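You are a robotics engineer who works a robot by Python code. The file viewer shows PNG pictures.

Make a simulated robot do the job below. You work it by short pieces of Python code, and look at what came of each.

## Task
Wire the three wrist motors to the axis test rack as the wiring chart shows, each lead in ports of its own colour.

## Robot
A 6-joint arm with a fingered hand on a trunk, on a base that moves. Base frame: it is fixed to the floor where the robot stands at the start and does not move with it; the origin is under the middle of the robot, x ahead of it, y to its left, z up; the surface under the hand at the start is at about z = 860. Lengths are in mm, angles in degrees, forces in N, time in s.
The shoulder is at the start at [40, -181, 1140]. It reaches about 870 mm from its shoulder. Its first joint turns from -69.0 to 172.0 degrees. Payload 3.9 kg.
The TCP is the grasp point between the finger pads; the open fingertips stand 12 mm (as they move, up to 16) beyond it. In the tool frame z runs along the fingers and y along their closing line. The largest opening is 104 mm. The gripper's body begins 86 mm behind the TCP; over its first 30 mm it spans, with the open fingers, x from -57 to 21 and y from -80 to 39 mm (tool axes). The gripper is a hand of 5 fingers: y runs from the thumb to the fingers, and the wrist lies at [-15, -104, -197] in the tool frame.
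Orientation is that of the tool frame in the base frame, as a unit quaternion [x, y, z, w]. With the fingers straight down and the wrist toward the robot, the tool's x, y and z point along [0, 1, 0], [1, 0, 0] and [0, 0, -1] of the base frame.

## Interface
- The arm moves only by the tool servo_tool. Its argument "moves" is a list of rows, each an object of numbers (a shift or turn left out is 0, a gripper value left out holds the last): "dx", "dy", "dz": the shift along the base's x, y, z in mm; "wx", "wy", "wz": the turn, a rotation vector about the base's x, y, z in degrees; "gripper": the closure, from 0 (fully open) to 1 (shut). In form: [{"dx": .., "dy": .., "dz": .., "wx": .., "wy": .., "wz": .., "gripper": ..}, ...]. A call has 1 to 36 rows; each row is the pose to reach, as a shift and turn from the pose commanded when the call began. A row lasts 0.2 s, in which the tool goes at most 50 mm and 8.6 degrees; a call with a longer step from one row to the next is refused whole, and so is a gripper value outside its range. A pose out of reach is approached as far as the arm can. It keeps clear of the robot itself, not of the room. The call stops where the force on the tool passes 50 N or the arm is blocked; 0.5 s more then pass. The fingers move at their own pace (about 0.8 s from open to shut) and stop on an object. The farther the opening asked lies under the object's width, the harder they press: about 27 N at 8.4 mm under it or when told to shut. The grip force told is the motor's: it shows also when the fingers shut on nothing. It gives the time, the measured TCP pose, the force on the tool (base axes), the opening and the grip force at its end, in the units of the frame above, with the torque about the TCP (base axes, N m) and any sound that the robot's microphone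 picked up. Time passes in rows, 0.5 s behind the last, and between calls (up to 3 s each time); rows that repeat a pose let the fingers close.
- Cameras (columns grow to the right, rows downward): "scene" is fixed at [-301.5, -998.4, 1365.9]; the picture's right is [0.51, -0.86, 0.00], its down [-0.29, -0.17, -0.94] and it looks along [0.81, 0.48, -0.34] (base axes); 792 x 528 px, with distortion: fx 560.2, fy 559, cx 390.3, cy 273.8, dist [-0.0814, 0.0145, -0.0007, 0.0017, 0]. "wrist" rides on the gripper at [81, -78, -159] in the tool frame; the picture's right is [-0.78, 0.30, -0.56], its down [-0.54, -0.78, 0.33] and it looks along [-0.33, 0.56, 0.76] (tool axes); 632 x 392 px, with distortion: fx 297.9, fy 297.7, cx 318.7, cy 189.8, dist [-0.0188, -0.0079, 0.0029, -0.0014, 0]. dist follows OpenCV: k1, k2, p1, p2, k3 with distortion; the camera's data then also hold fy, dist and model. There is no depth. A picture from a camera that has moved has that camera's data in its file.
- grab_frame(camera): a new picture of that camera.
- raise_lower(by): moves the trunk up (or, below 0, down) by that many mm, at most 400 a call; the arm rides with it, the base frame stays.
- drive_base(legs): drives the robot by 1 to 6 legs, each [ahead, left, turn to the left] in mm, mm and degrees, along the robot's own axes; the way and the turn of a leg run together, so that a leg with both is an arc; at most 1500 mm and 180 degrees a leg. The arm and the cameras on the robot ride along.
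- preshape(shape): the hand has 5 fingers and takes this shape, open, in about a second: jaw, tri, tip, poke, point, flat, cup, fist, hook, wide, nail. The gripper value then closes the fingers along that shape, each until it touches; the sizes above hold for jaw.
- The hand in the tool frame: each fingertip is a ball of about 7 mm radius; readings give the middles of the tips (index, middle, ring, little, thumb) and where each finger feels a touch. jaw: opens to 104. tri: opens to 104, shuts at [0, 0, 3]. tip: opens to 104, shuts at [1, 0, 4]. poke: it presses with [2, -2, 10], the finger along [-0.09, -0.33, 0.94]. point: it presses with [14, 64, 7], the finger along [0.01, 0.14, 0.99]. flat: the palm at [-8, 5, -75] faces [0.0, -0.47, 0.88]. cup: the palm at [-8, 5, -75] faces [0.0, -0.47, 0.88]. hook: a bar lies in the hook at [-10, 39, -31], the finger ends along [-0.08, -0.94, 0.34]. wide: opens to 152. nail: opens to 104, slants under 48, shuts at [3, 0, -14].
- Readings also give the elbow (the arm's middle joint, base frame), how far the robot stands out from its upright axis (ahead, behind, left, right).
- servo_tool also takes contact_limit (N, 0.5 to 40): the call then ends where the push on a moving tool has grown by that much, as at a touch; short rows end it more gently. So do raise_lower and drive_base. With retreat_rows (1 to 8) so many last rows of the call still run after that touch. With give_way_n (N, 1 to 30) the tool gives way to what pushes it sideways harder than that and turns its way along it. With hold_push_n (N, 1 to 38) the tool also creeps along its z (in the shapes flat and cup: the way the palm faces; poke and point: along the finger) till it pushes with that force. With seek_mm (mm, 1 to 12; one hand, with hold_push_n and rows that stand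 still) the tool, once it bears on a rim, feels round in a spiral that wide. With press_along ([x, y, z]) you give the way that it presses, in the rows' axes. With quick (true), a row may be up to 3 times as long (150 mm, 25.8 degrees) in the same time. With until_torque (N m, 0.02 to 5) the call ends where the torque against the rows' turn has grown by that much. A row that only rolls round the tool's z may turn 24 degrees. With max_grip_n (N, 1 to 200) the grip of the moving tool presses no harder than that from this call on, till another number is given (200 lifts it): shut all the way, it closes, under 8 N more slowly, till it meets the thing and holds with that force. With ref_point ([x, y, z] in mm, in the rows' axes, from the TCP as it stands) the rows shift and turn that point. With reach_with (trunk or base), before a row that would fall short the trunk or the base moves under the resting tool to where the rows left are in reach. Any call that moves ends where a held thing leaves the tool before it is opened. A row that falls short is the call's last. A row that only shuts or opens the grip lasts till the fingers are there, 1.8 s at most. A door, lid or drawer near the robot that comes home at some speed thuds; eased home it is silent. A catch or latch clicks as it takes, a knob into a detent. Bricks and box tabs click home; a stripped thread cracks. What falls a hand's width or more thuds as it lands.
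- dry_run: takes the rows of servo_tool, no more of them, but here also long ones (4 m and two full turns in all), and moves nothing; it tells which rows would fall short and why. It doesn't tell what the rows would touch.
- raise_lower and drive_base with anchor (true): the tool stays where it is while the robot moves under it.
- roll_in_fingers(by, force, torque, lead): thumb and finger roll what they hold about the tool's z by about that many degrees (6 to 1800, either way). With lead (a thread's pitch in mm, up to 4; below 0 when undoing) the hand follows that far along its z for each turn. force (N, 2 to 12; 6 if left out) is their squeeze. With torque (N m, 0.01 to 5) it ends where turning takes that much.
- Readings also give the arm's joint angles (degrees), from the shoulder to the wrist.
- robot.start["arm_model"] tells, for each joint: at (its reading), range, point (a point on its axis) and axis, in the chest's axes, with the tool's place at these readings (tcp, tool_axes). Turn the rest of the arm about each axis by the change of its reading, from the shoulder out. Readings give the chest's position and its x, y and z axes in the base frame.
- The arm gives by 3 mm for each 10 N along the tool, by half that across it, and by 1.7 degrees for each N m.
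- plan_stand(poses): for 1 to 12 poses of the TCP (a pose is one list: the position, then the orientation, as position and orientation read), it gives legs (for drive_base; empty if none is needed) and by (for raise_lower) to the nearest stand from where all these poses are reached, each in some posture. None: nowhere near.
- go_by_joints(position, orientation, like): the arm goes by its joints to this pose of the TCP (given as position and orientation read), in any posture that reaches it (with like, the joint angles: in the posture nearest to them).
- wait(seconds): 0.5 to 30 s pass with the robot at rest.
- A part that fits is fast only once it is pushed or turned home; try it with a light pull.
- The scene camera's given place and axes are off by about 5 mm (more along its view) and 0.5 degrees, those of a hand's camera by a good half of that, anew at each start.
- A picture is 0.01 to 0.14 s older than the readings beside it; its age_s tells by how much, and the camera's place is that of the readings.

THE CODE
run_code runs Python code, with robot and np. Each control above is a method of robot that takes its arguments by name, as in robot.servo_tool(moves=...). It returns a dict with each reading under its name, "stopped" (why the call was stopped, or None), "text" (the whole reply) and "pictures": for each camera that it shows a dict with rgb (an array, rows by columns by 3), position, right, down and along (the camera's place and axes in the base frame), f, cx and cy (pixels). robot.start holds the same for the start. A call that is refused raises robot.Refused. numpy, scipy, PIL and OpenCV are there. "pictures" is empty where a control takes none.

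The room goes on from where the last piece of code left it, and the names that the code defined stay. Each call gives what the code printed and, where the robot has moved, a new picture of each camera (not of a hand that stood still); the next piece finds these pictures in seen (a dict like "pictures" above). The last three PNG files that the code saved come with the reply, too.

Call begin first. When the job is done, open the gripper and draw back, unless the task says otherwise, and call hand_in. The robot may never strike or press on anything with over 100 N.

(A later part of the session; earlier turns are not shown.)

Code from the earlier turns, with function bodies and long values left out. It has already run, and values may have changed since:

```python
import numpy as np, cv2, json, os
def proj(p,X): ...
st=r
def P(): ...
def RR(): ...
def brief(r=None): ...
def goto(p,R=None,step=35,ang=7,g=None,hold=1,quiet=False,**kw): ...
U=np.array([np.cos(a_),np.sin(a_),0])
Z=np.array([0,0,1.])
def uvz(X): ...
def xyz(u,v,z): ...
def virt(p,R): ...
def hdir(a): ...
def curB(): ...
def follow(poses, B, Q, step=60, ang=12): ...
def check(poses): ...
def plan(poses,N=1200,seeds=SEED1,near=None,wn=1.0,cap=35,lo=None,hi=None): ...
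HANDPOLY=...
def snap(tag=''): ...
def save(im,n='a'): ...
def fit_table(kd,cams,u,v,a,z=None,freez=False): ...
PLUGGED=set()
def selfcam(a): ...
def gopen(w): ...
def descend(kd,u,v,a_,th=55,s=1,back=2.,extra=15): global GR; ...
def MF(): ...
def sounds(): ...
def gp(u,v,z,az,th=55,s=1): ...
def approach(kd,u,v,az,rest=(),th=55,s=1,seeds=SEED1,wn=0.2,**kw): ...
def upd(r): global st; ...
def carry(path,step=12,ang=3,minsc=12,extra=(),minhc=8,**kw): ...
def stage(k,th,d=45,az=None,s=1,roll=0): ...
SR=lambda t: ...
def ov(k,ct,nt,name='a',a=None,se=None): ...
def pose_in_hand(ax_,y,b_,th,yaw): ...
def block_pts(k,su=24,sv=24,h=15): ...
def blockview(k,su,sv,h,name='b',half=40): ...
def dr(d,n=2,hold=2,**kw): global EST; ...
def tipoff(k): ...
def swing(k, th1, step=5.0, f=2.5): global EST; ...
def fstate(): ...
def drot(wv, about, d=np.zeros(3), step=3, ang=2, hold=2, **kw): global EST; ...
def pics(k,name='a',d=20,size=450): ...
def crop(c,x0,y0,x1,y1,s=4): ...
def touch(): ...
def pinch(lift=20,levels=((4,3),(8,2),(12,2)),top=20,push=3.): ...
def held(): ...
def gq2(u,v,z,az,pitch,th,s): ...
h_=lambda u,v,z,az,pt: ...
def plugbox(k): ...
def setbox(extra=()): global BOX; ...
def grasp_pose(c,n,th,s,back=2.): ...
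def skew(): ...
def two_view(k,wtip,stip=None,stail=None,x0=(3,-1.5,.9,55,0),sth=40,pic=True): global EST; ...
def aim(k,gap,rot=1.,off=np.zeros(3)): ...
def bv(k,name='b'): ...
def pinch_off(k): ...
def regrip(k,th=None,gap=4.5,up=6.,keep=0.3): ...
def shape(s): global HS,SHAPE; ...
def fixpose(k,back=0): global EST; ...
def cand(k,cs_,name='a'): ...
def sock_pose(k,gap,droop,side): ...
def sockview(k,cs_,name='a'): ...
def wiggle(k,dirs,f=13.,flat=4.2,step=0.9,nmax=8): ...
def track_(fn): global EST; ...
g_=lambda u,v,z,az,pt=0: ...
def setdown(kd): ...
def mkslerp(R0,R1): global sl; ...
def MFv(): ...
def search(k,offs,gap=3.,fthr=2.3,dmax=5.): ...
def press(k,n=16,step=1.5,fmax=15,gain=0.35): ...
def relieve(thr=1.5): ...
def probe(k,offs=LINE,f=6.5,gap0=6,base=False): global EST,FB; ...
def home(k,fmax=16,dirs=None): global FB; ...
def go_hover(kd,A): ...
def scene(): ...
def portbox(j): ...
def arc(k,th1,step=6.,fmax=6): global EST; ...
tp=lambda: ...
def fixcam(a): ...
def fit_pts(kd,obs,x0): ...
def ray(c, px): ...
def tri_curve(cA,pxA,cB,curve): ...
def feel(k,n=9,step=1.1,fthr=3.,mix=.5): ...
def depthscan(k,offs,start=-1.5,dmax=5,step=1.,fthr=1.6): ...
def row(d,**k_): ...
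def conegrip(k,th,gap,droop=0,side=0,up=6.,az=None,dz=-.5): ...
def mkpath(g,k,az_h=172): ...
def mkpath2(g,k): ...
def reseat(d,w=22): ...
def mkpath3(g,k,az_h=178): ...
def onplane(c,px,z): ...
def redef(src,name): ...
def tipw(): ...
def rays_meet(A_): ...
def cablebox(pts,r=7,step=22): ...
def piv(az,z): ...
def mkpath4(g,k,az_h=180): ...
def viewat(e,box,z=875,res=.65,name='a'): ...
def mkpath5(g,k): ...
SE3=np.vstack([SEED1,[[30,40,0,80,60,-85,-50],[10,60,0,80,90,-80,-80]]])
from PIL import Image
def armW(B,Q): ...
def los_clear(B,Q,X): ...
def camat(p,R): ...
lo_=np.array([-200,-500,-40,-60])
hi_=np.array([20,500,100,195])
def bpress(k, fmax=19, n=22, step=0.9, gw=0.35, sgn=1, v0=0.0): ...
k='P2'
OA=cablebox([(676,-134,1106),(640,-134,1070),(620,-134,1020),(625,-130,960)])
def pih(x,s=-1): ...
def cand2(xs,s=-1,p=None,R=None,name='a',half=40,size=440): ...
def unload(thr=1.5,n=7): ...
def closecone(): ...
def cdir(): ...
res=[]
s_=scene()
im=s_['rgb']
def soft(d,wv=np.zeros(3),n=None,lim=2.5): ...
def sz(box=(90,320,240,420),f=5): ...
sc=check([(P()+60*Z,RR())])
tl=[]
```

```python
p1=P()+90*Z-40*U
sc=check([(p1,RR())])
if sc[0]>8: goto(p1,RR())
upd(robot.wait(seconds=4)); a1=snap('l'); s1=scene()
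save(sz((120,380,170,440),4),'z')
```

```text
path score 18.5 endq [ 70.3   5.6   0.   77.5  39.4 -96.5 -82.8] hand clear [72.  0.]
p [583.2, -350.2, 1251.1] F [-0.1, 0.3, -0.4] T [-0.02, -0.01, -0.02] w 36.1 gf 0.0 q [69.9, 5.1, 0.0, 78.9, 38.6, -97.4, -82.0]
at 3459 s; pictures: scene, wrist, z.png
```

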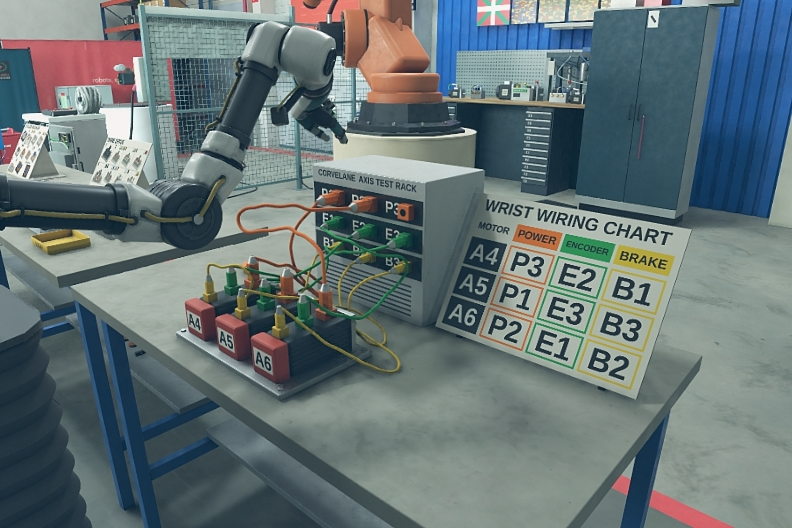

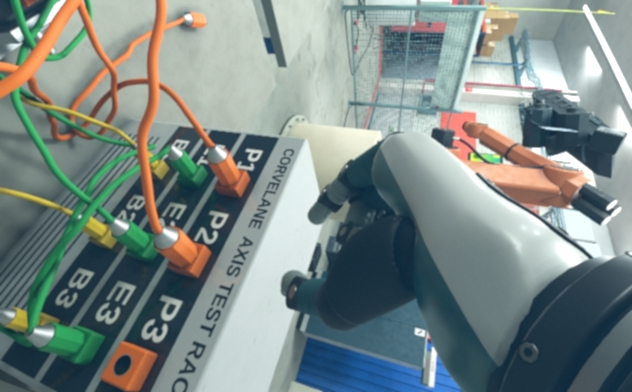

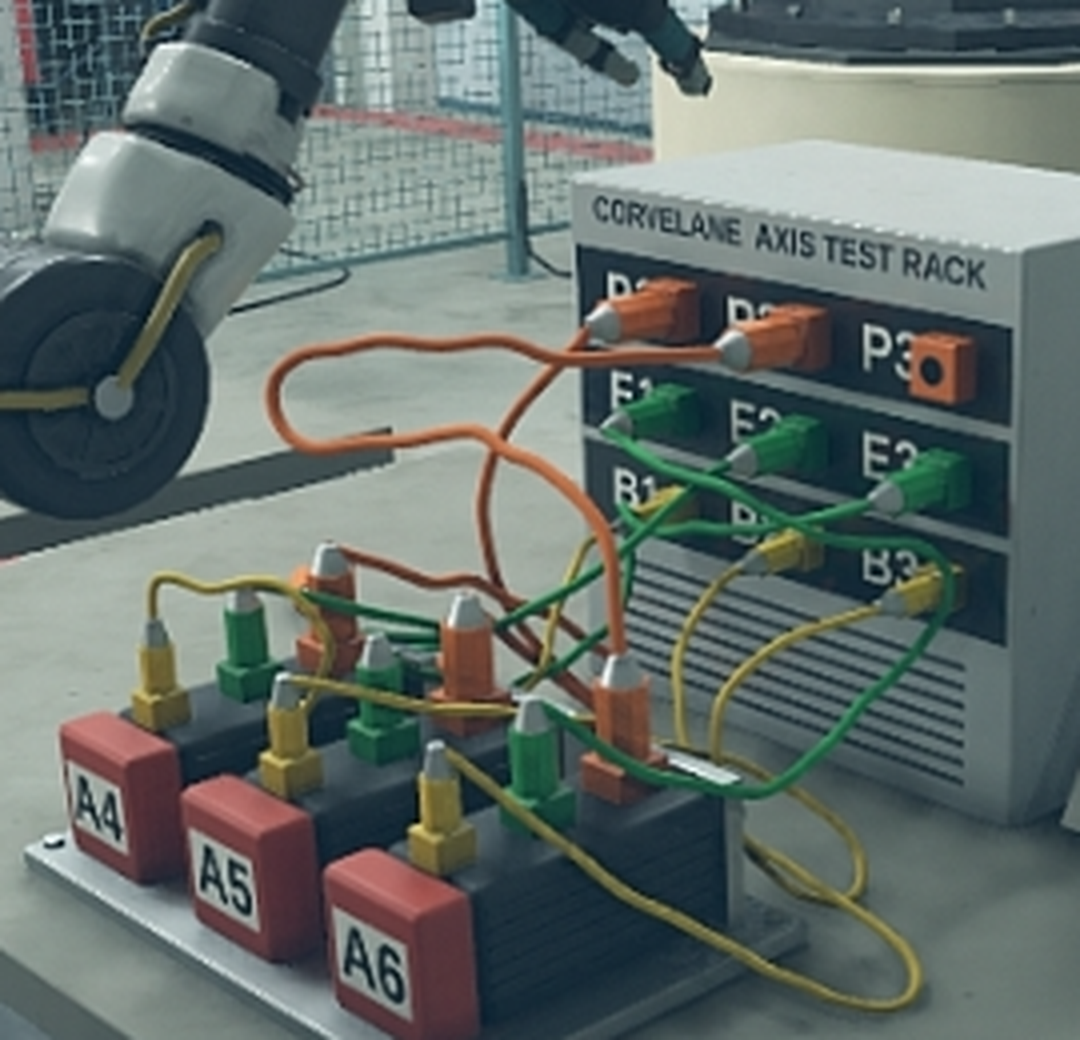

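```python
k='P3'
curve=[(350,207.5),(330,208.5),(310,209),(297,206),(280,205.5),(260,205.5),(245,208),(239,215),(238,222),(242,229),(250,231),(270,229),(288,227)]
for px in [(155,225),(142,150),(152,90),(160,5)]:
    try: print(tri_curve(a1,px,s1,np.array(curve,float)))
    except Exception as ex: print('err',ex)
OC=cablebox([(674,-234,1106),(620,-210,1110),(560,-160,1112),(510,-110,1100),(490,-130,1080),(515,-230,1090),(526,-300,1065),(525,-321,1011)])
setbox(OA+OC)
O5=(707.4,204.6,56.2)
A=approach('P',O5[0],O5[1],O5[2],rest=[gp(O5[0],O5[1],930,O5[2],50,1)],th=50,s=1,N=2500,seeds=SE3)
for th in (50,30):
    plan([stage(k,th,35),stage(k,th,-10)],N=1500,seeds=SE3,wn=0.02,lo=lo_,hi=hi_)
```

```text
(array([ 607.4, -358.9, 1110.3]), np.float64(0.19493195320586185))
(array([ 560.9, -313.6, 1111.2]), np.float64(0.17567754394521462))
(array([ 538.2, -275. , 1117.7]), np.float64(0.052103774405108626))
(array([ 509.6, -221.7, 1117.6]), np.float64(0.08161829808897858))
hand clear [10. 12.]
stand [-115.   203.4   45.7  121. ] score 50.1 q0 [ 25.8  44.1   0.   82.6  13.3 -64.9  89.7] q1 [ 22.   38.2   0.   72.8   7.3 -51.8  91.3]
stand [ 20.  271.4   3.6 189.2] score 36.8 q0 [ 41.6  36.8   0.   61.4  -3.  -64.6  93.2] q1 [ 55.8  31.5   0.   40.  -11.2 -54.7  91.3]
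stand [-153.5 -244.7   22.   121. ] score 30.4 q0 [ 53.5   9.4   0.   72.1 133.6  81.3 -62.7] q1 [ 63.8   9.6   0.   51.9 131.6  73.3 -56.2]
at 3459 s; pictures: none, as the robot has not moved
```

```python
OC=cablebox([(674,-234,1106),(611,-199,1111),(581,-165,1118),(543,-119,1118),(505,-80,1105),(480,-110,1080),(505,-220,1090),(526,-300,1065),(525,-321,1011)])
setbox(OA+OC)
A=approach('P',O5[0],O5[1],O5[2],rest=[gp(O5[0],O5[1],930,O5[2],50,1)],th=50,s=1,N=2500,seeds=SE3)
go_hover('P',A); brief(); print(curB())
a=snap('h'); r5=fit_table('P',[selfcam(a)],*O5); print(r5)
```

```text
hand clear [10. 12.]
stand [-135.1  192.8   40.7  102.6] score 49.6 q0 [ 41.7  32.1   0.   71.3   6.4 -65.1  78.1] q1 [ 36.5  29.1   0.   62.5   3.1 -51.6  81. ]
repose clear 109 ['J', 'H', 'D', 'T', 'J']
  q err 0.3
  q err 0.2
p [731.9, 62.5, 1025.9] F [-0.06, -0.47, 0.23] T [0.01, 0.0, -0.01] w 36.1 gf 0.0 q [41.1, 32.6, 0.0, 72.6, 5.7, -66.1, 78.7] 
base [-137.7  192.3   41.5  103.5]
path score 50.1 endq [ 30.8  29.8   0.   67.5   2.5 -51.8  84.7] hand clear [50. 12.]
p [713.0, 65.8, 915.4] F [-0.21, 0.08, -0.05] T [0.0, 0.0, -0.01] w 46.5 gf 0.1 q [30.0, 29.6, 0.0, 69.5, 1.5, -52.6, 85.4] 
[-137.7  192.3   41.5  103.5]
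(array([704.5, 198.3,  60.9, 873.1]), (array([729.6,  57.7, 873.1]), array([0.6, 0.8, 0. ])))
at 3477 s; pictures: scene, wrist
```

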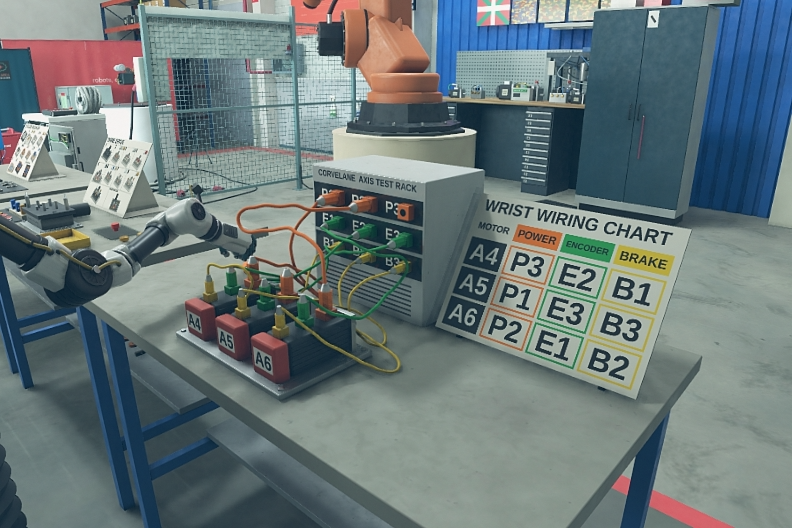

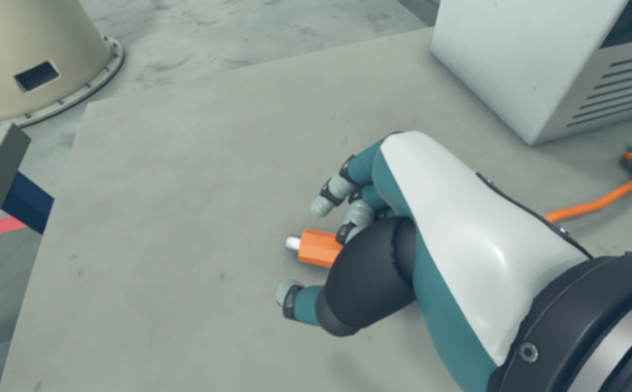

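```python
p1=P()-14*hdir(58)
goto(p1,RR()); upd(robot.wait(seconds=0.5))
a=snap('h'); r5=fit_table('P',[selfcam(a)],*r5[0][:3]); print(r5)
descend('P',*r5[0][:3],th=50,s=1,back=7,extra=13); brief()
```

```text
p [702.9, 54.5, 916.0] F [0.7, -0.4, 0.7] T [0.05, 0.02, -0.02] w 46.5 gf 0.1 q [27.2, 31.6, 0.0, 72.8, 3.7, -53.8, 86.4] 
(array([699.8, 190.3,  60.2, 873.1]), (array([723.5,  50.7, 873.1]), array([0.7, 0.8, 0. ])))
plug [699.8 190.3  60.2 873.1]
plug [700.6 190.8  59.8 873.1]
p [718.0, 41.9, 881.9] F [0.53, -0.21, -0.04] T [-0.01, 0.0, -0.01] w 34.1 gf 0.1 q [30.5, 32.3, 0.0, 62.2, 11.1, -46.0, 77.4]
at 3481 s; pictures: scene, wrist, a.png
```

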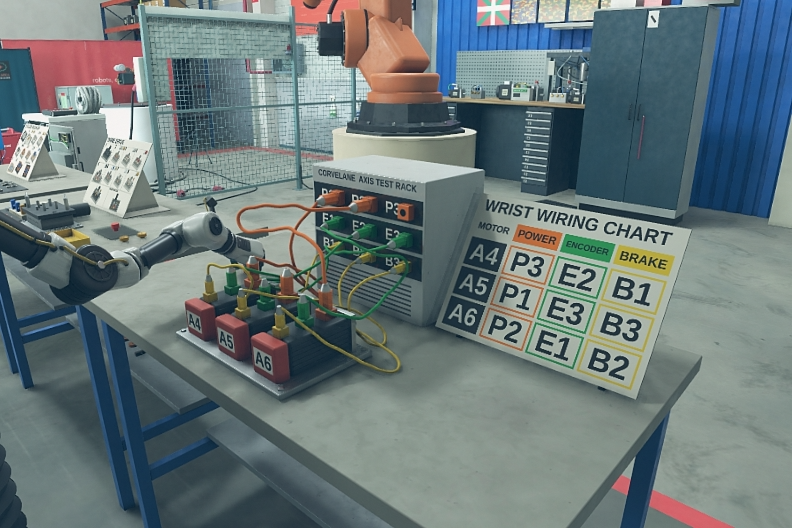

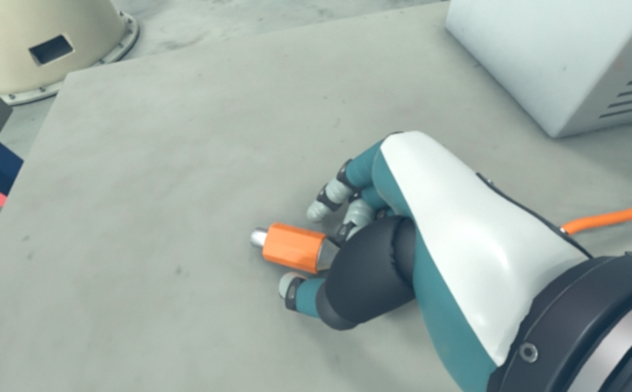

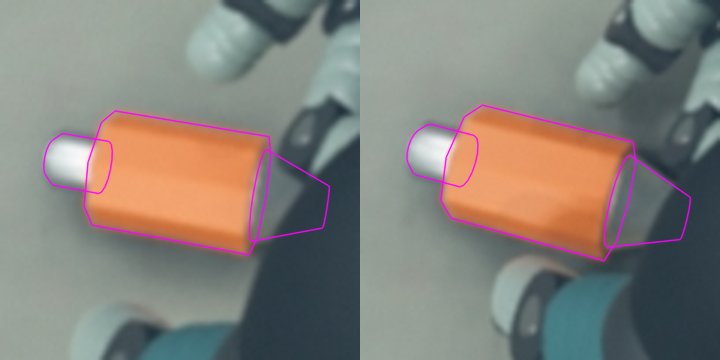

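```python
pinch(lift=12,top=14,push=0,up=2.0); brief()
```

```text
touch z [869.3 902.6 871.8] ['touch: [[-5.5, 27.4, 10.9], -, -, -, -]'] [0.7, 0.5, 0.4]
4 15.7 4.0 874.7 [ 0.8 34.6  0. ] [ 0.3 -2.   4.5]
8 13.2 7.8 874.8 [ 1.2 34.5  1.2] [ 0.1 -1.9  3.9]
12 13.1 11.7 874.8 [ 1.3 33.5  1.9] [ 0.2 -2.4  4.2]
13.0 13.3 12.7 878.3 [ 0.6 32.9  1.9] [-0.2 -2.8  4.2]
14 12.8 14.1 878.3 [ 0.6 32.9  1.9] [-0.2 -2.8  4.2]
[-0.3 31.6  1.9] [ 0.2 -2.1  4.2]
p [718.5, 43.7, 889.7] F [0.1, -0.29, 0.06] T [0.02, 0.0, -0.03] w 13.1 gf 13.7 q [30.9, 32.6, 0.0, 63.1, 11.9, -47.5, 77.3] 
   > touch: [[0.1, 10.8, 4.2], -, -, -, [-0.3, -14.0, 2.2]]
in hand [ 4.7 -2.9  1.  50.  -3.4]
['touch: [[0.1, 10.7, 4.9], -, -, -, [0.2, -13.5, 3.3]]'] 13.1 13.6
p [718.6, 43.8, 889.6] F [-0.11, 0.01, -0.42] T [0.04, 0.0, 0.02] w 13.1 gf 13.6 q [30.9, 32.6, 0.0, 63.1, 11.9, -47.5, 77.3] 
   > touch: [[0.1, 10.7, 4.9], -, -, -, [0.2, -13.5, 3.3]]
at 3495 s; pictures: scene, wrist, a.png
```

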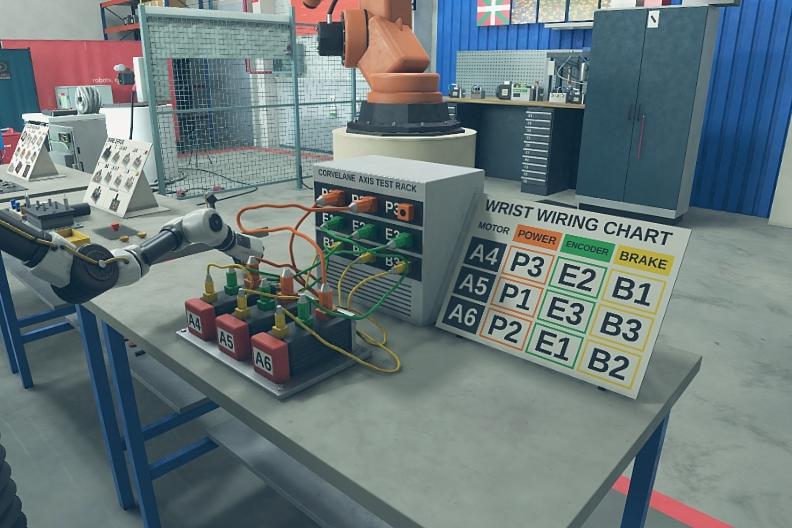

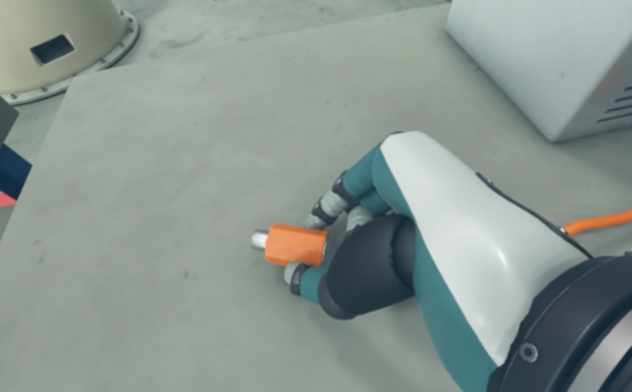

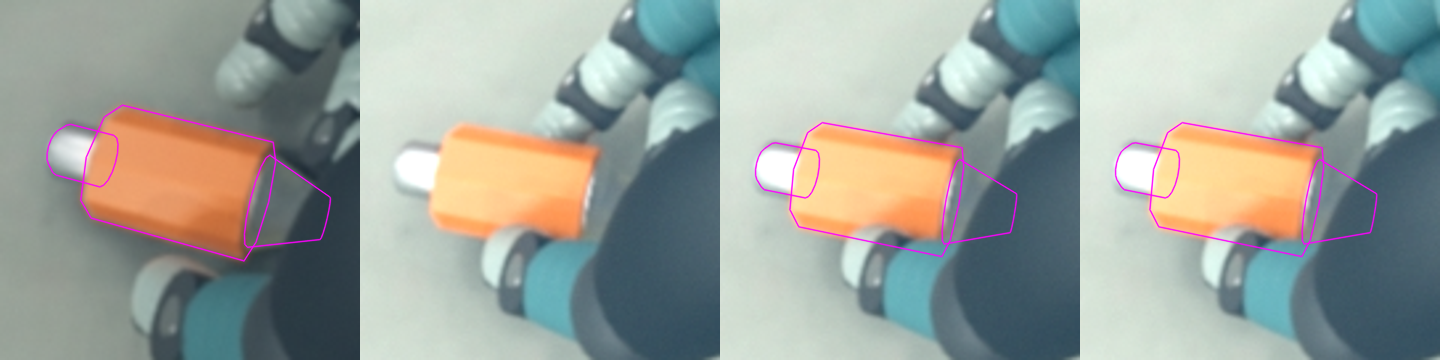

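```python
path=[gp(693,180,920,58,50,1),gp(675,150,1020,35,50,1),gp(655,70,1150,10,50,1)]
rest=[gp(650,-80,1205,0,50,1),gp(655,-250,1195,0,50,1),gp(658,-333,1160,0,50,1),stage(k,50,40),stage(k,50,-10)]
r=carry(path,extra=rest,minsc=16,thr=20,minhc=5)
print(r); brief(); print(curB())
save(sz((100,380,170,440),4),'z')
```

```text
restand [-145.    52.8   28.8  161.9] covers 19 / 19 score 21.5
anchor score 22.4 1 ((2,), (3,), (0, 1)) [ 58.4  -0.6   0.   37.8 -43.  -63.4 112.9]
base [-142.4   47.3   28.6  160.7] drift [ 1.6  0.2 -0.5] q [58.6, -1.2, 0.0, 37.6, -43.6, -63.8, 113.0] w 13.1
p [653.0, -56.8, 1153.4] F [0.0, -0.2, -1.06] T [-0.02, -0.01, 0.02] w 12.3 gf 14.2 q [65.0, -0.3, 0.0, 43.4, -47.4, -84.7, 116.8] 
   > touch: [[-0.3, 10.7, 5.2], -, -, -, [0.2, -13.5, 3.2]]
True
p [653.0, -56.8, 1153.4] F [0.0, -0.2, -1.06] T [-0.02, -0.01, 0.02] w 12.3 gf 14.2 q [65.0, -0.3, 0.0, 43.4, -47.4, -84.7, 116.8] 
   > touch: [[-0.3, 10.7, 5.2], -, -, -, [0.2, -13.5, 3.2]]
[-142.4   47.5   28.6  161. ]
at 3509 s; pictures: scene, wrist, z.png
```

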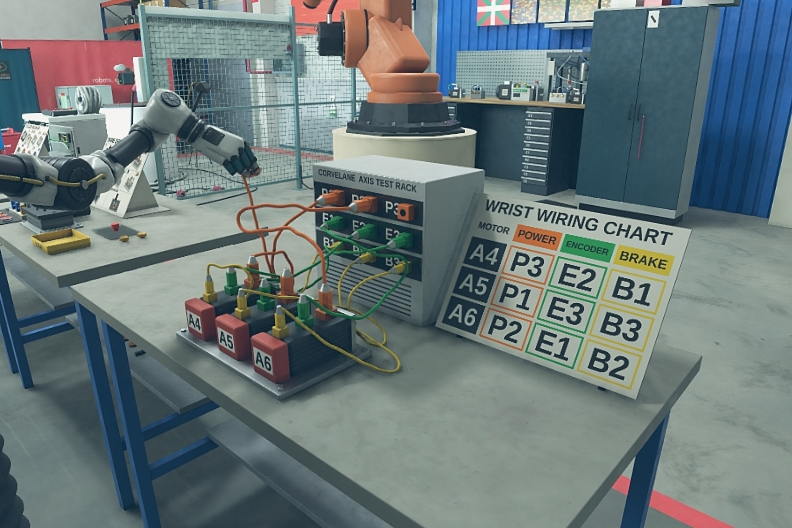

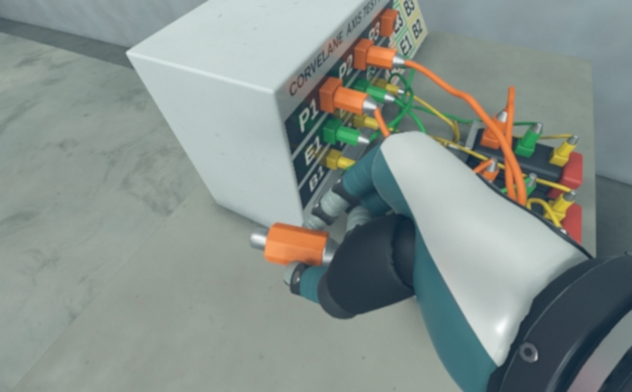

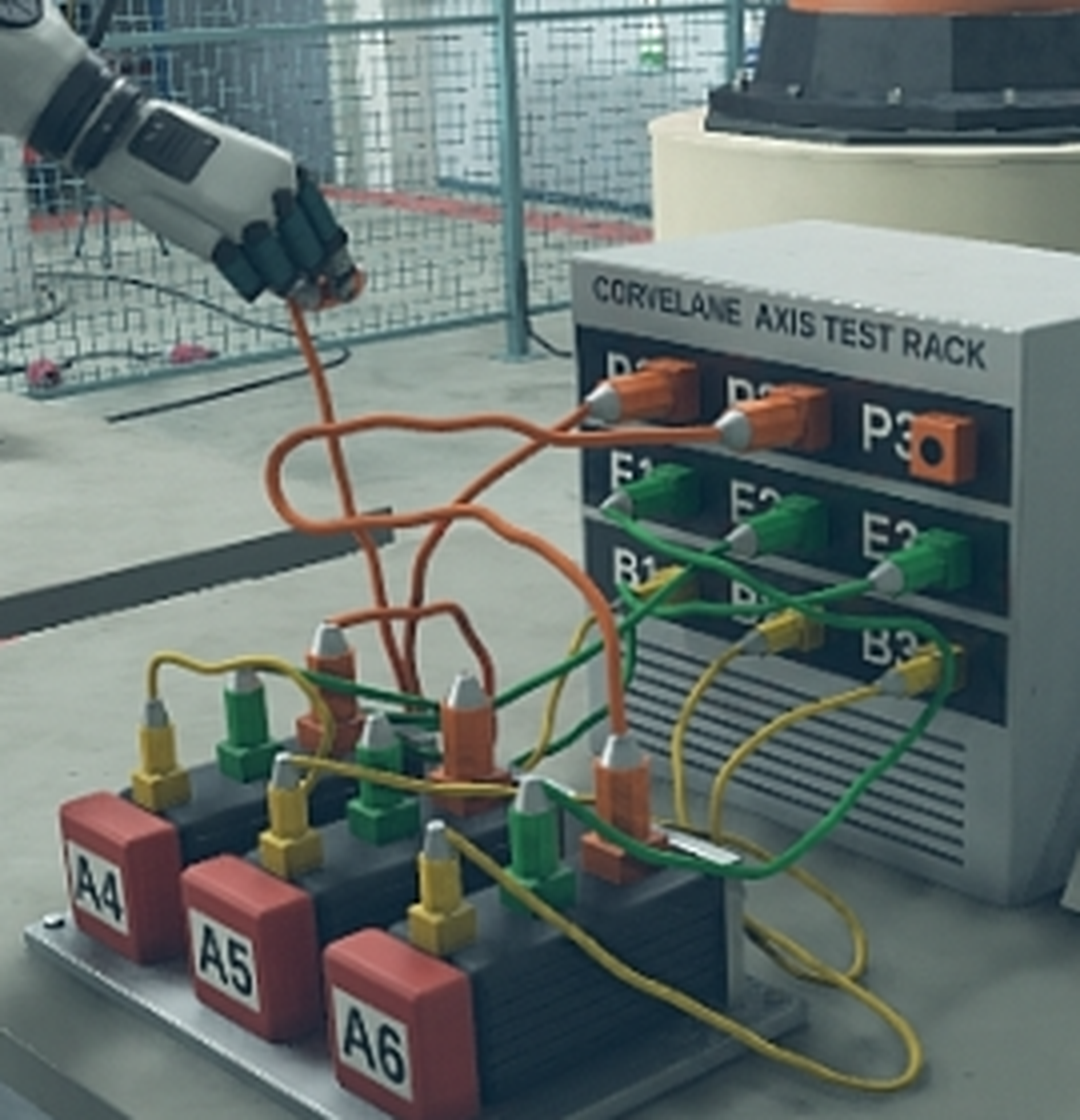

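```python
roi=[xyz(600,-30,900),xyz(600,-80,990),xyz(580,-130,960),xyz(620,0,880),xyz(640,-90,880)]
print(uvz(P()))
for (u_,v_,z_,az_) in [(655,70,1150,10),(560,70,1150,10),(520,80,1150,0),(560,120,1150,-20),(560,150,1120,-30),(620,150,1100,-40),(650,-40,1190,0),(600,60,1150,-30)]:
    e=gp(u_,v_,z_,az_,50,1); c=virt(*e)
    px=[np.ravel(proj(c,X)) for X in roi]
    print((u_,v_,z_,az_),[tuple(np.round(q).astype(int).tolist()) for q in px],[int(cv2.pointPolygonTest(HANDPOLY,(float(q[0]),float(q[1])),True)) for q in px])
    check([e])
```

```text
[ 651.6   71.1 1153.4]
(655, 70, 1150, 10) [(391, 280), (412, 220), (432, 209), (369, 297), (378, 241)] [34, 87, 67, 21, 49]
path score 22.6 endq [ 65.5  -0.4   0.   42.  -47.6 -84.2 117.9] hand clear [114.   4.]
(560, 70, 1150, 10) [(331, 254), (344, 196), (370, 187), (312, 270), (326, 220)] [1, 26, 37, 14, 17]
path score 16.6 endq [ 50.1  -6.4   0.   73.9 -53.3 -96.5 106.7] hand clear [105.  12.]
(520, 80, 1150, 0) [(297, 242), (300, 183), (324, 173), (280, 261), (288, 213)] [-14, -17, -2, -1, -11]
path score 11.3 endq [  49.6  -11.5    0.    73.3  -62.4 -103.7  113.8] hand clear [115.  12.]
(560, 120, 1150, -20) [(295, 232), (287, 173), (302, 160), (285, 255), (275, 210)] [-13, -34, -28, -2, -26]
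path score 7.4 endq [  75.8  -11.1    0.    19.4  -54.5 -107.6  152.2] hand clear [130.   4.]
(560, 150, 1120, -30) [(273, 213), (257, 152), (270, 141), (266, 238), (249, 196)] [-26, -70, -65, -25, -54]
path score -99.0 endq [0. 0. 0. 0. 0. 0. 0.] hand clear [128.   4.]
(620, 150, 1100, -40) [(289, 201), (268, 139), (274, 129), (285, 228), (257, 190)] [-16, -69, -69, -19, -49]
path score -99.0 endq [0. 0. 0. 0. 0. 0. 0.] hand clear [123.   4.]
(650, -40, 1190, 0) [(360, 354), (372, 299), (391, 274), (340, 375), (343, 307)] [-32, 19, 40, -49, 16]
path score 22.2 endq [ 64.5   8.4   0.   51.6 -44.7 -92.8 113.8] hand clear [83. 12.]
(600, 60, 1150, -30) [(311, 266), (298, 207), (307, 188), (304, 293), (282, 244)] [10, -6, -8, 9, -14]
path score -99.0 endq [0. 0. 0. 0. 0. 0. 0.] hand clear [120.   4.]
at 3509 s; pictures: none, as the robot has not moved
```

```python
best=[]
for u_ in (440,480,520):
  for v_ in (110,150):
    for z_ in (1040,1100,1150):
      for az_ in (10,0,-10):
        e=gp(u_,v_,z_,az_,50,1); c=virt(*e)
        px=[np.ravel(proj(c,X)) for X in roi]
        dh=max(cv2.pointPolygonTest(HANDPOLY,(float(q[0]),float(q[1])),True) for q in px)
        dp=min(np.hypot(max(abs(q[0]-288)-42,0),max(abs(q[1]-243)-22,0)) for q in px)
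        s_c,_=follow([(P(),RR()),e],curB()[None],np.array(st['joint angles'],float)[None])
        best.append((min(-dh,dp),float(s_c[0]),u_,v_,z_,az_))
best.sort(reverse=True)
for b in best[:25]: print(np.round(b))
```

```text
[  55.  -99.  440.  150. 1040.   10.]
[  47.  -99.  440.  150. 1040.  -10.]
[  46.  -99.  440.  150. 1040.    0.]
[  44.    2.  440.  110. 1040.  -10.]
[  40.    3.  480.  150. 1040.    0.]
[  37.    0.  440.  110. 1040.   10.]
[  33.    1.  440.  110. 1040.    0.]
[  32.  -99.  440.  150. 1100.   10.]
[  31.    2.  480.  150. 1040.   10.]
[  30.    3.  480.  150. 1040.  -10.]
[  28.    5.  480.  110. 1040.   10.]
[  28.    7.  520.  150. 1040.  -10.]
[  26.    7.  520.  150. 1040.    0.]
[  23.  -99.  440.  150. 1100.  -10.]
[  22.  -99.  440.  150. 1100.    0.]
[  18.    5.  480.  110. 1040.    0.]
[  18.    1.  440.  110. 1100.  -10.]
[  18.    6.  480.  110. 1040.  -10.]
[  17.    2.  480.  150. 1100.    0.]
[  16.  -99.  440.  150. 1150.   10.]
[  14.  -99.  440.  110. 1100.   10.]
[  14.    1.  480.  150. 1100.   10.]
[  13.  -99.  440.  150. 1150.  -10.]
[  12.    9.  520.  110. 1040.    0.]
[  11.    0.  440.  110. 1100.    0.]
at 3509 s; pictures: none, as the robot has not moved
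```

```python
r=carry([gp(600,120,1110,5,50,1),gp(505,150,1040,0,50,1)],minsc=14,thr=18,minhc=5)
print(r); brief(); print(curB())
a=snap('v'); im=a['rgb']
Image.fromarray(im[40:300,150:410]).resize((1040,1040),Image.LANCZOS).save('y.png')
save(sz((160,380,170,440),4),'z')
```

```text
restand [-140.1  500.9   11.6  195. ] covers 7 / 7 score 34.3
anchor score 27.5 1 ((0, 1), (2,), (3,)) [ 64.4  24.3   0.   34.9 -17.9 -56.9  91.1]
base [-144.7  499.8   11.8  195.2] drift [-0.4 -0.7 -1. ] q [64.0, 24.3, 0.0, 36.3, -18.4, -57.8, 91.3] w 12.2
p [520.3, 49.9, 1043.5] F [0.47, -0.4, -0.23] T [-0.01, -0.02, 0.0] w 12.3 gf 13.7 q [24.5, 18.4, 0.0, 86.6, -25.8, -81.4, 109.2] 
   > touch: [[0.1, 11.0, 5.0], -, -, -, [0.1, -13.3, 4.0]]
True
p [520.3, 49.9, 1043.5] F [0.47, -0.4, -0.23] T [-0.01, -0.02, 0.0] w 12.3 gf 13.7 q [24.5, 18.4, 0.0, 86.6, -25.8, -81.4, 109.2] 
   > touch: [[0.1, 11.0, 5.0], -, -, -, [0.1, -13.3, 4.0]]
[-144.7  499.8   11.8  194.8]
at 3527 s; pictures: scene, wrist, y.png, z.png
```

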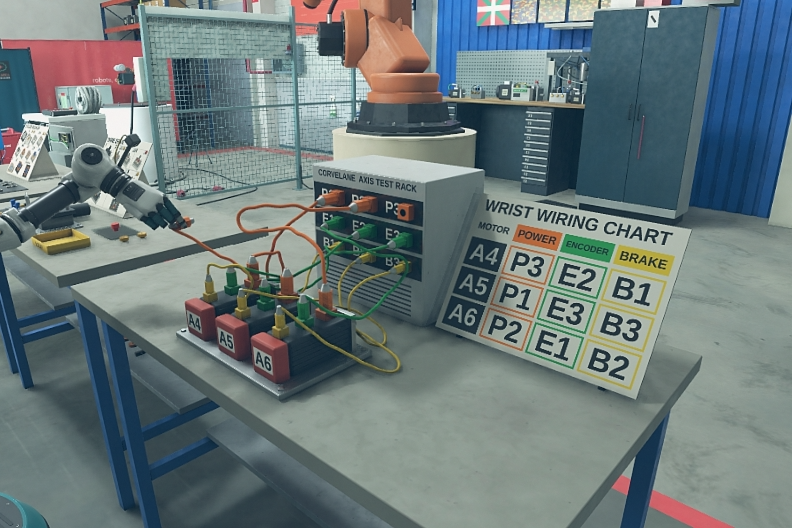

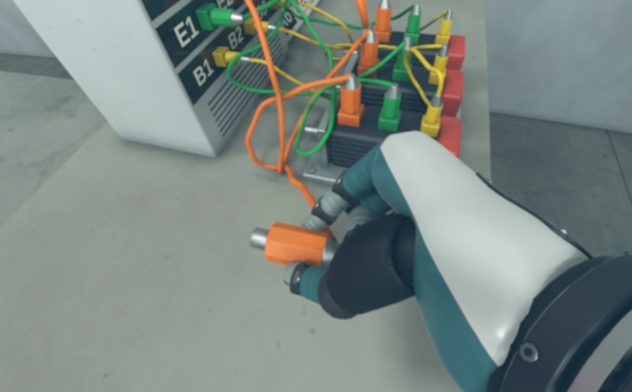

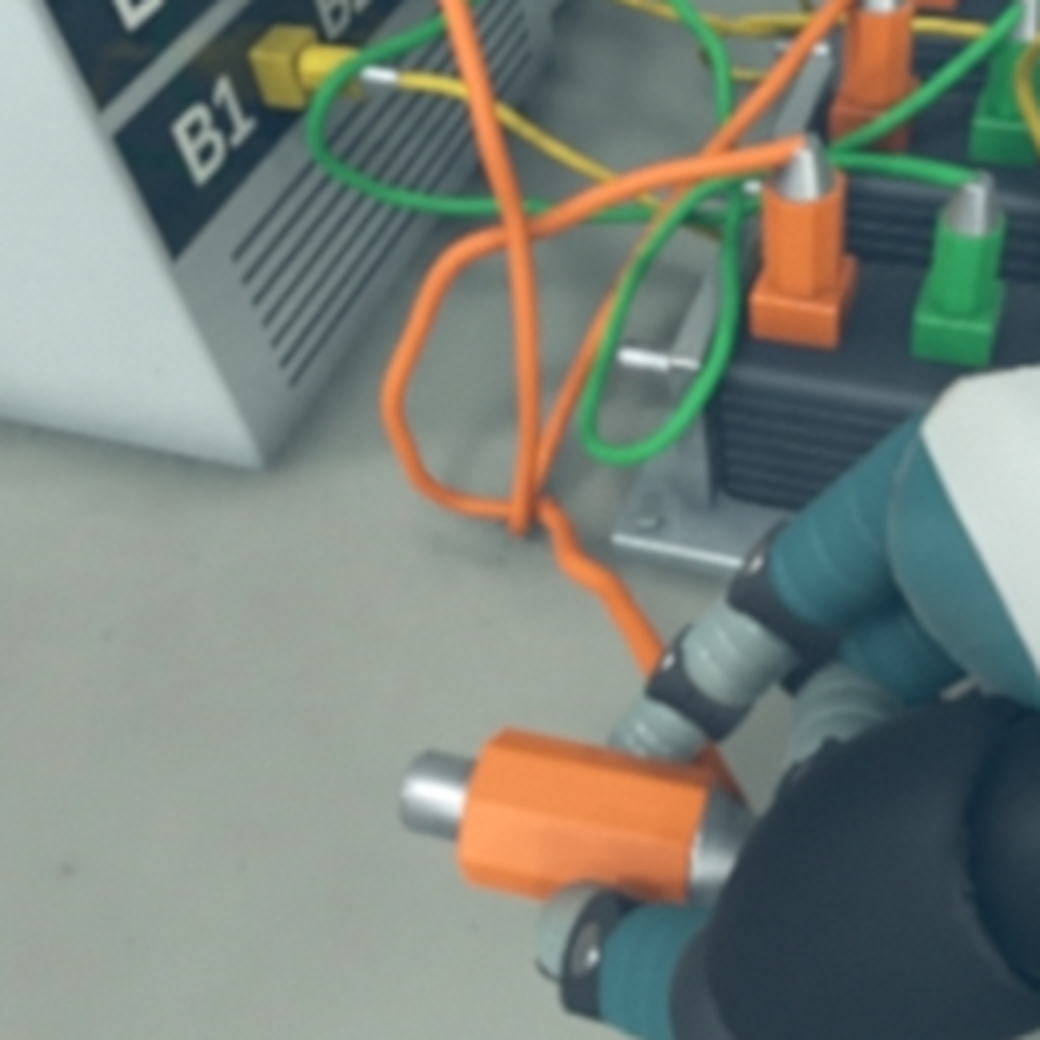

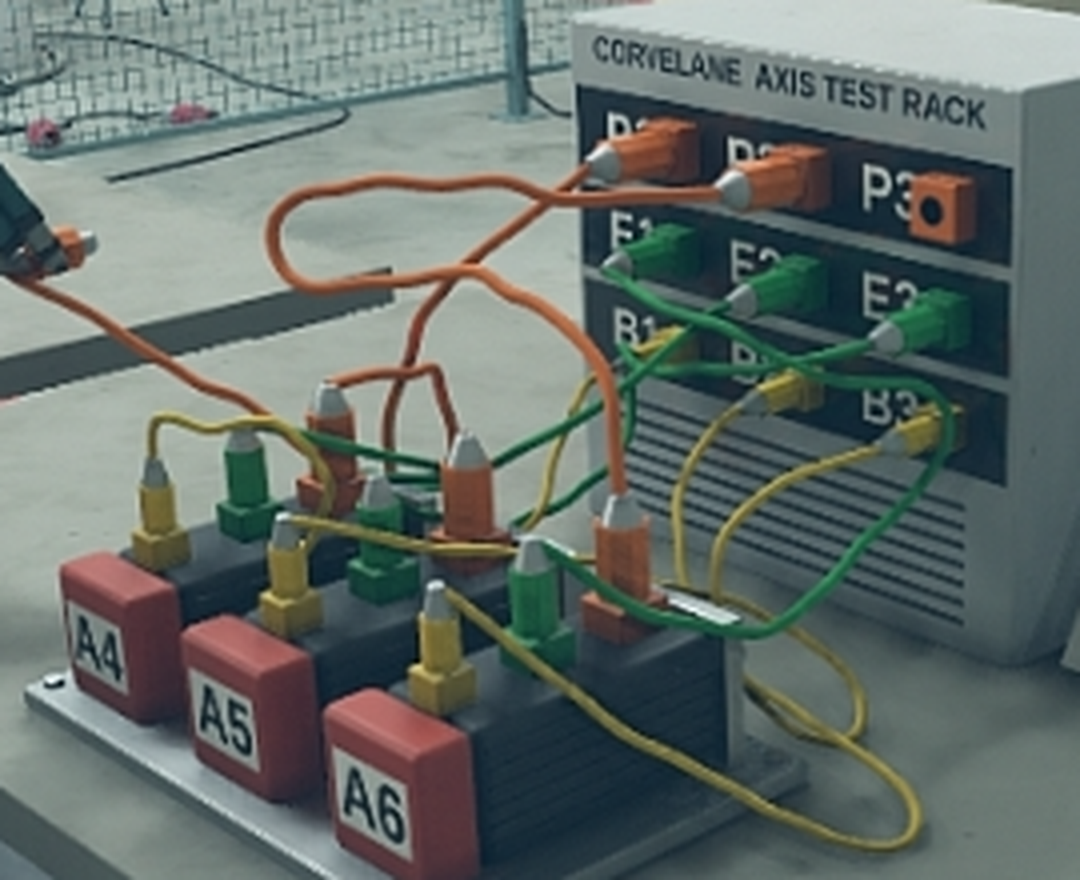

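```python
r=carry([gp(510,175,1030,40,50,1),gp(515,200,1015,85,50,1)],extra=[gp(520,300,1015,88,50,1),gp(525,430,1015,88,50,1)],minsc=14,thr=18,minhc=5)
print(r); print(curB(), MF())
tl=[sz((160,340,120,380),3)]
for i in range(3):
    sc=check([(P()+40*hdir(88),RR())])
    if sc[0]<8: break
    soft(40*hdir(88),lim=2.5,n=5); tl.append(sz((160,340,120,380),3))
    if st['stopped']: break
while len(tl)<4: tl.append(tl[-1]*0)
save(np.vstack([np.hstack(tl[:2]),np.hstack(tl[2:4])]),'z')
```

```text
p [542.2, 94.2, 1016.7] F [0.21, -0.47, -0.68] T [0.02, 0.0, 0.01] w 12.2 gf 14.5 q [28.6, 41.6, 0.0, 72.9, 68.4, -62.4, 15.3] 
   > touch: [[1.1, 11.5, 4.5], -, -, -, [0.1, -13.4, 2.8]]
True
[-144.7  499.8   11.8  195.5] [ 0.3 -0.4 -0.7]
path score 43.3 endq [ 28.   36.9   0.   76.4  62.4 -62.2  19.4] hand clear [142.  21.]
None [ 0.2 -0.6 -0.7] [ 514.4  237.  1016.4] []
path score 48.4 endq [ 27.6  32.2   0.   80.3  55.9 -63.   23.6] hand clear [151.  12.]
None [ 0.4 -0.8 -0.3] [ 517.1  276.7 1016.4] []
path score 49.7 endq [ 28.4  26.7   0.   82.4  49.2 -64.4  26.2] hand clear [151.  12.]
None [ 0.6 -1.7 -0.8] [ 518.3  318.  1016.7] []
at 3543 s; pictures: scene, wrist, z.png
```

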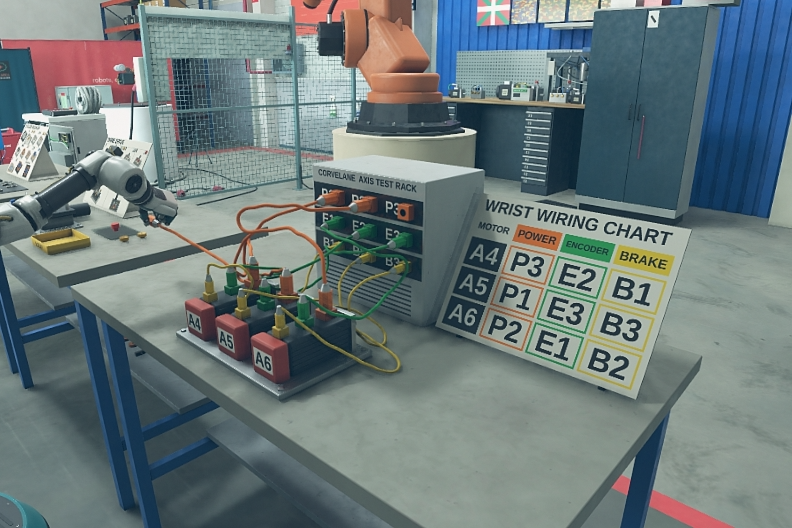

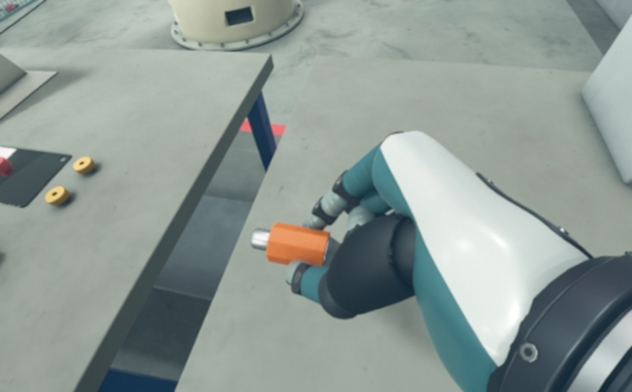

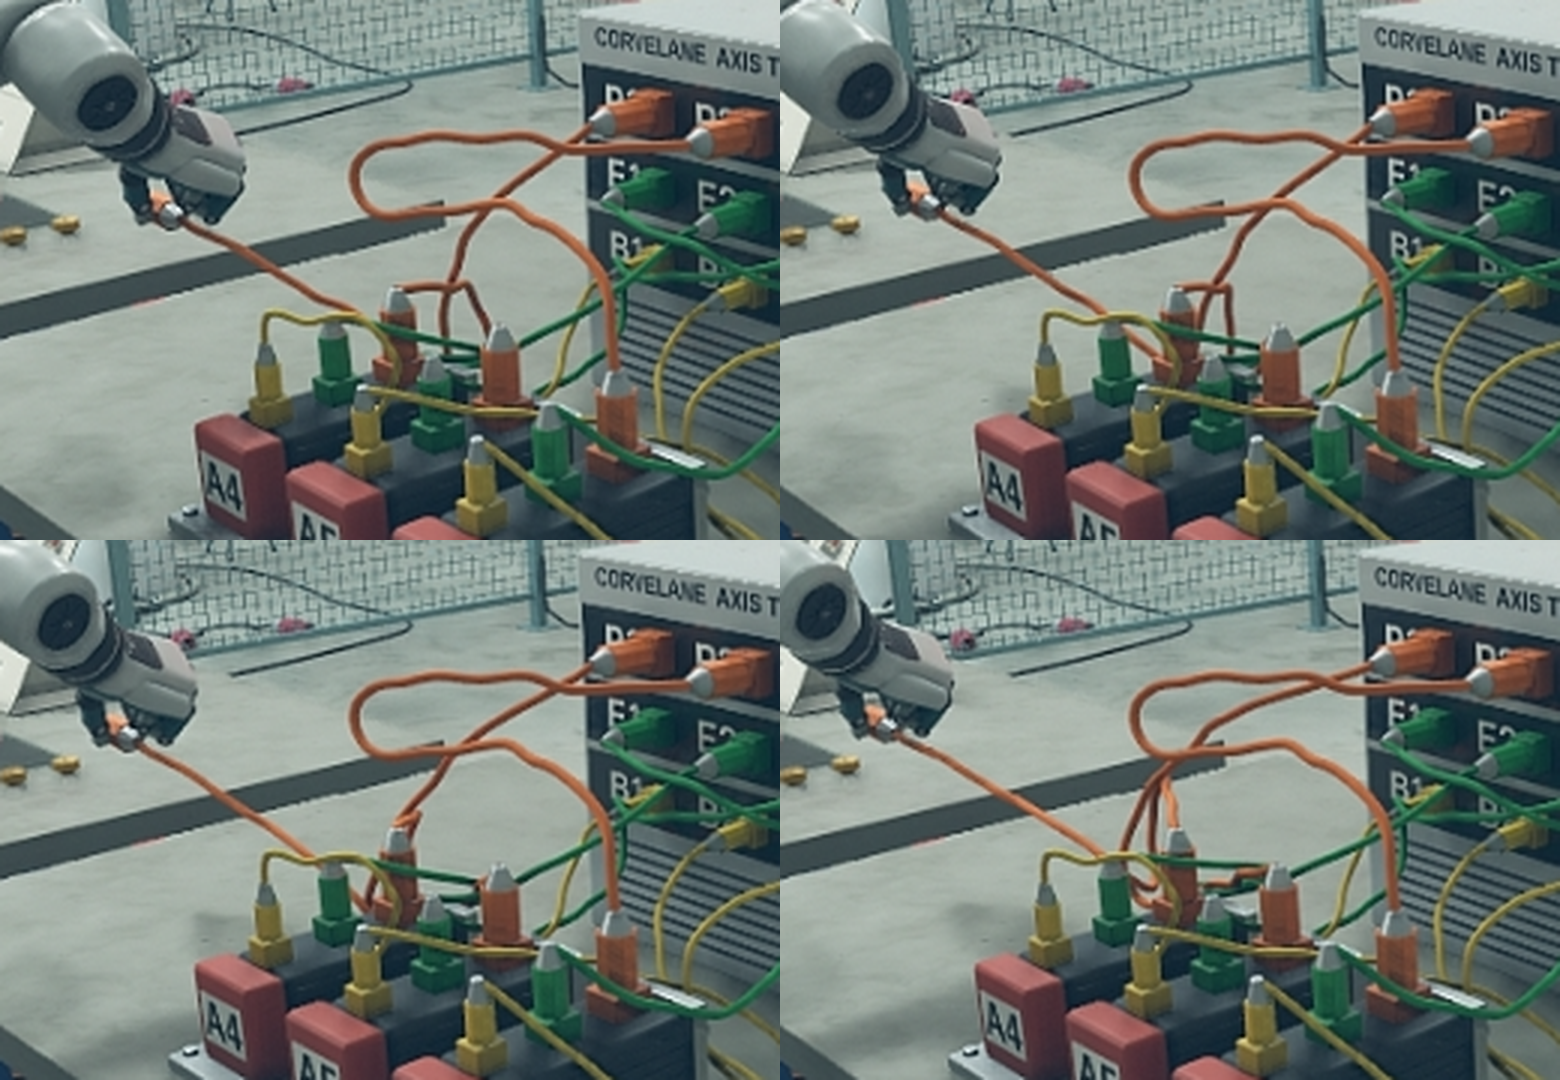

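```python
save(sz((215,305,200,320),10),'z')
roi=[xyz(540,-60,1050),xyz(560,0,960),xyz(528,-92,1011),xyz(600,-60,1050),xyz(560,40,940)]
for (u_,v_,z_,az_) in [(518,300,1020,30),(518,290,1040,0),(500,280,1080,0),(500,280,1080,-15),(560,280,1080,-25)]:
    e=gp(u_,v_,z_,az_,50,1); c=virt(*e)
    px=[np.ravel(proj(c,X)) for X in roi]
    print((u_,v_,z_,az_),[tuple(np.round(q).astype(int).tolist()) for q in px],[int(cv2.pointPolygonTest(HANDPOLY,(float(q[0]),float(q[1])),True)) for q in px])
    check([e])
```

```text
(518, 300, 1020, 30) [(537, 4), (466, 91), (543, 33), (485, -10), (444, 119)] [-161, -50, -140, -148, -15]
path score 29.5 endq [ 22.3   6.5   0.   90.8 -19.8 -67.6  85.7] hand clear [151.  12.]
(518, 290, 1040, 0) [(374, 2), (348, 86), (384, 22), (330, 0), (341, 114)] [-126, -56, -105, -139, -37]
path score 21.0 endq [ 31.3  -2.    0.   77.7 -46.4 -81.1 112. ] hand clear [152.  12.]
(500, 280, 1080, 0) [(358, 35), (335, 111), (369, 51), (317, 32), (328, 138)] [-96, -44, -78, -117, -26]
path score 21.7 endq [ 31.3  -1.3   0.   86.2 -45.1 -87.  105.7] hand clear [154.  12.]
(500, 280, 1080, -15) [(295, 38), (287, 115), (307, 52), (254, 40), (286, 142)] [-126, -70, -107, -149, -51]
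path score 19.1 endq [ 37.1  -3.9   0.   74.8 -53.8 -93.9 119.6] hand clear [154.  12.]
(560, 280, 1080, -25) [(295, 38), (294, 116), (304, 52), (254, 44), (298, 144)] [-125, -64, -109, -146, -41]
path score 20.3 endq [ 54.1  -2.7   0.   42.6 -53.7 -92.7 138.1] hand clear [153.  12.]
at 3543 s; pictures: z.png
```

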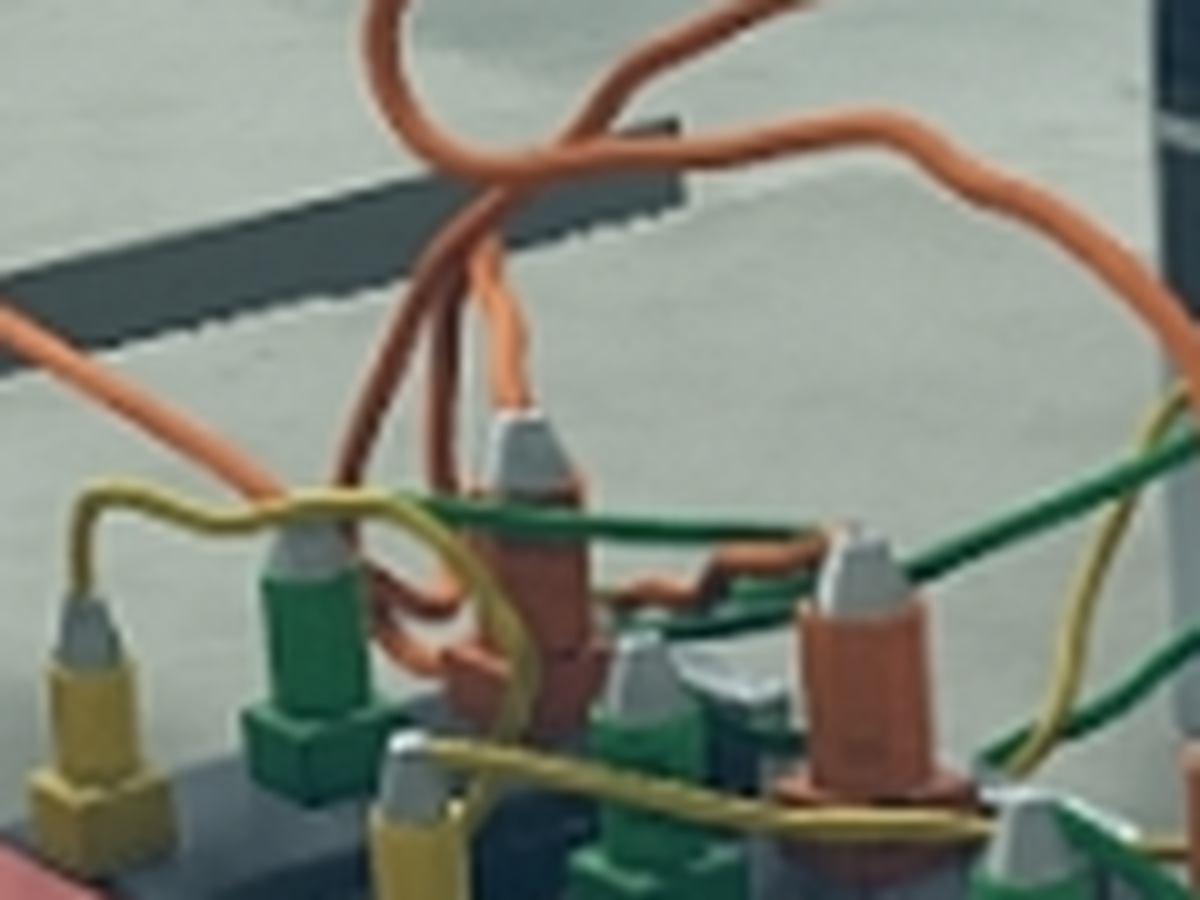

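```python
r=carry([gp(522,305,1030,50,50,1),gp(520,285,1065,5,50,1),gp(520,275,1080,-8,50,1)],minsc=12,thr=16,minhc=5)
print(r, MF())
a=snap('v'); im=a['rgb']
Image.fromarray(im[0:200,220:460]).resize((1320,1100),Image.LANCZOS).save('y.png')
save(sz((215,305,200,320),8),'z')
```

```text
p [560.6, 169.6, 1082.5] F [0.28, -1.2, -1.29] T [0.0, -0.03, 0.04] w 13.0 gf 13.9 q [36.9, -1.6, 0.0, 76.4, -49.4, -89.3, 113.9] 
   > touch: [[-0.3, 11.3, 4.9], -, -, -, [-0.2, -13.1, 2.8]]
True [ 0.5 -1.1 -1.3]
at 3552 s; pictures: scene, wrist, y.png, z.png
```

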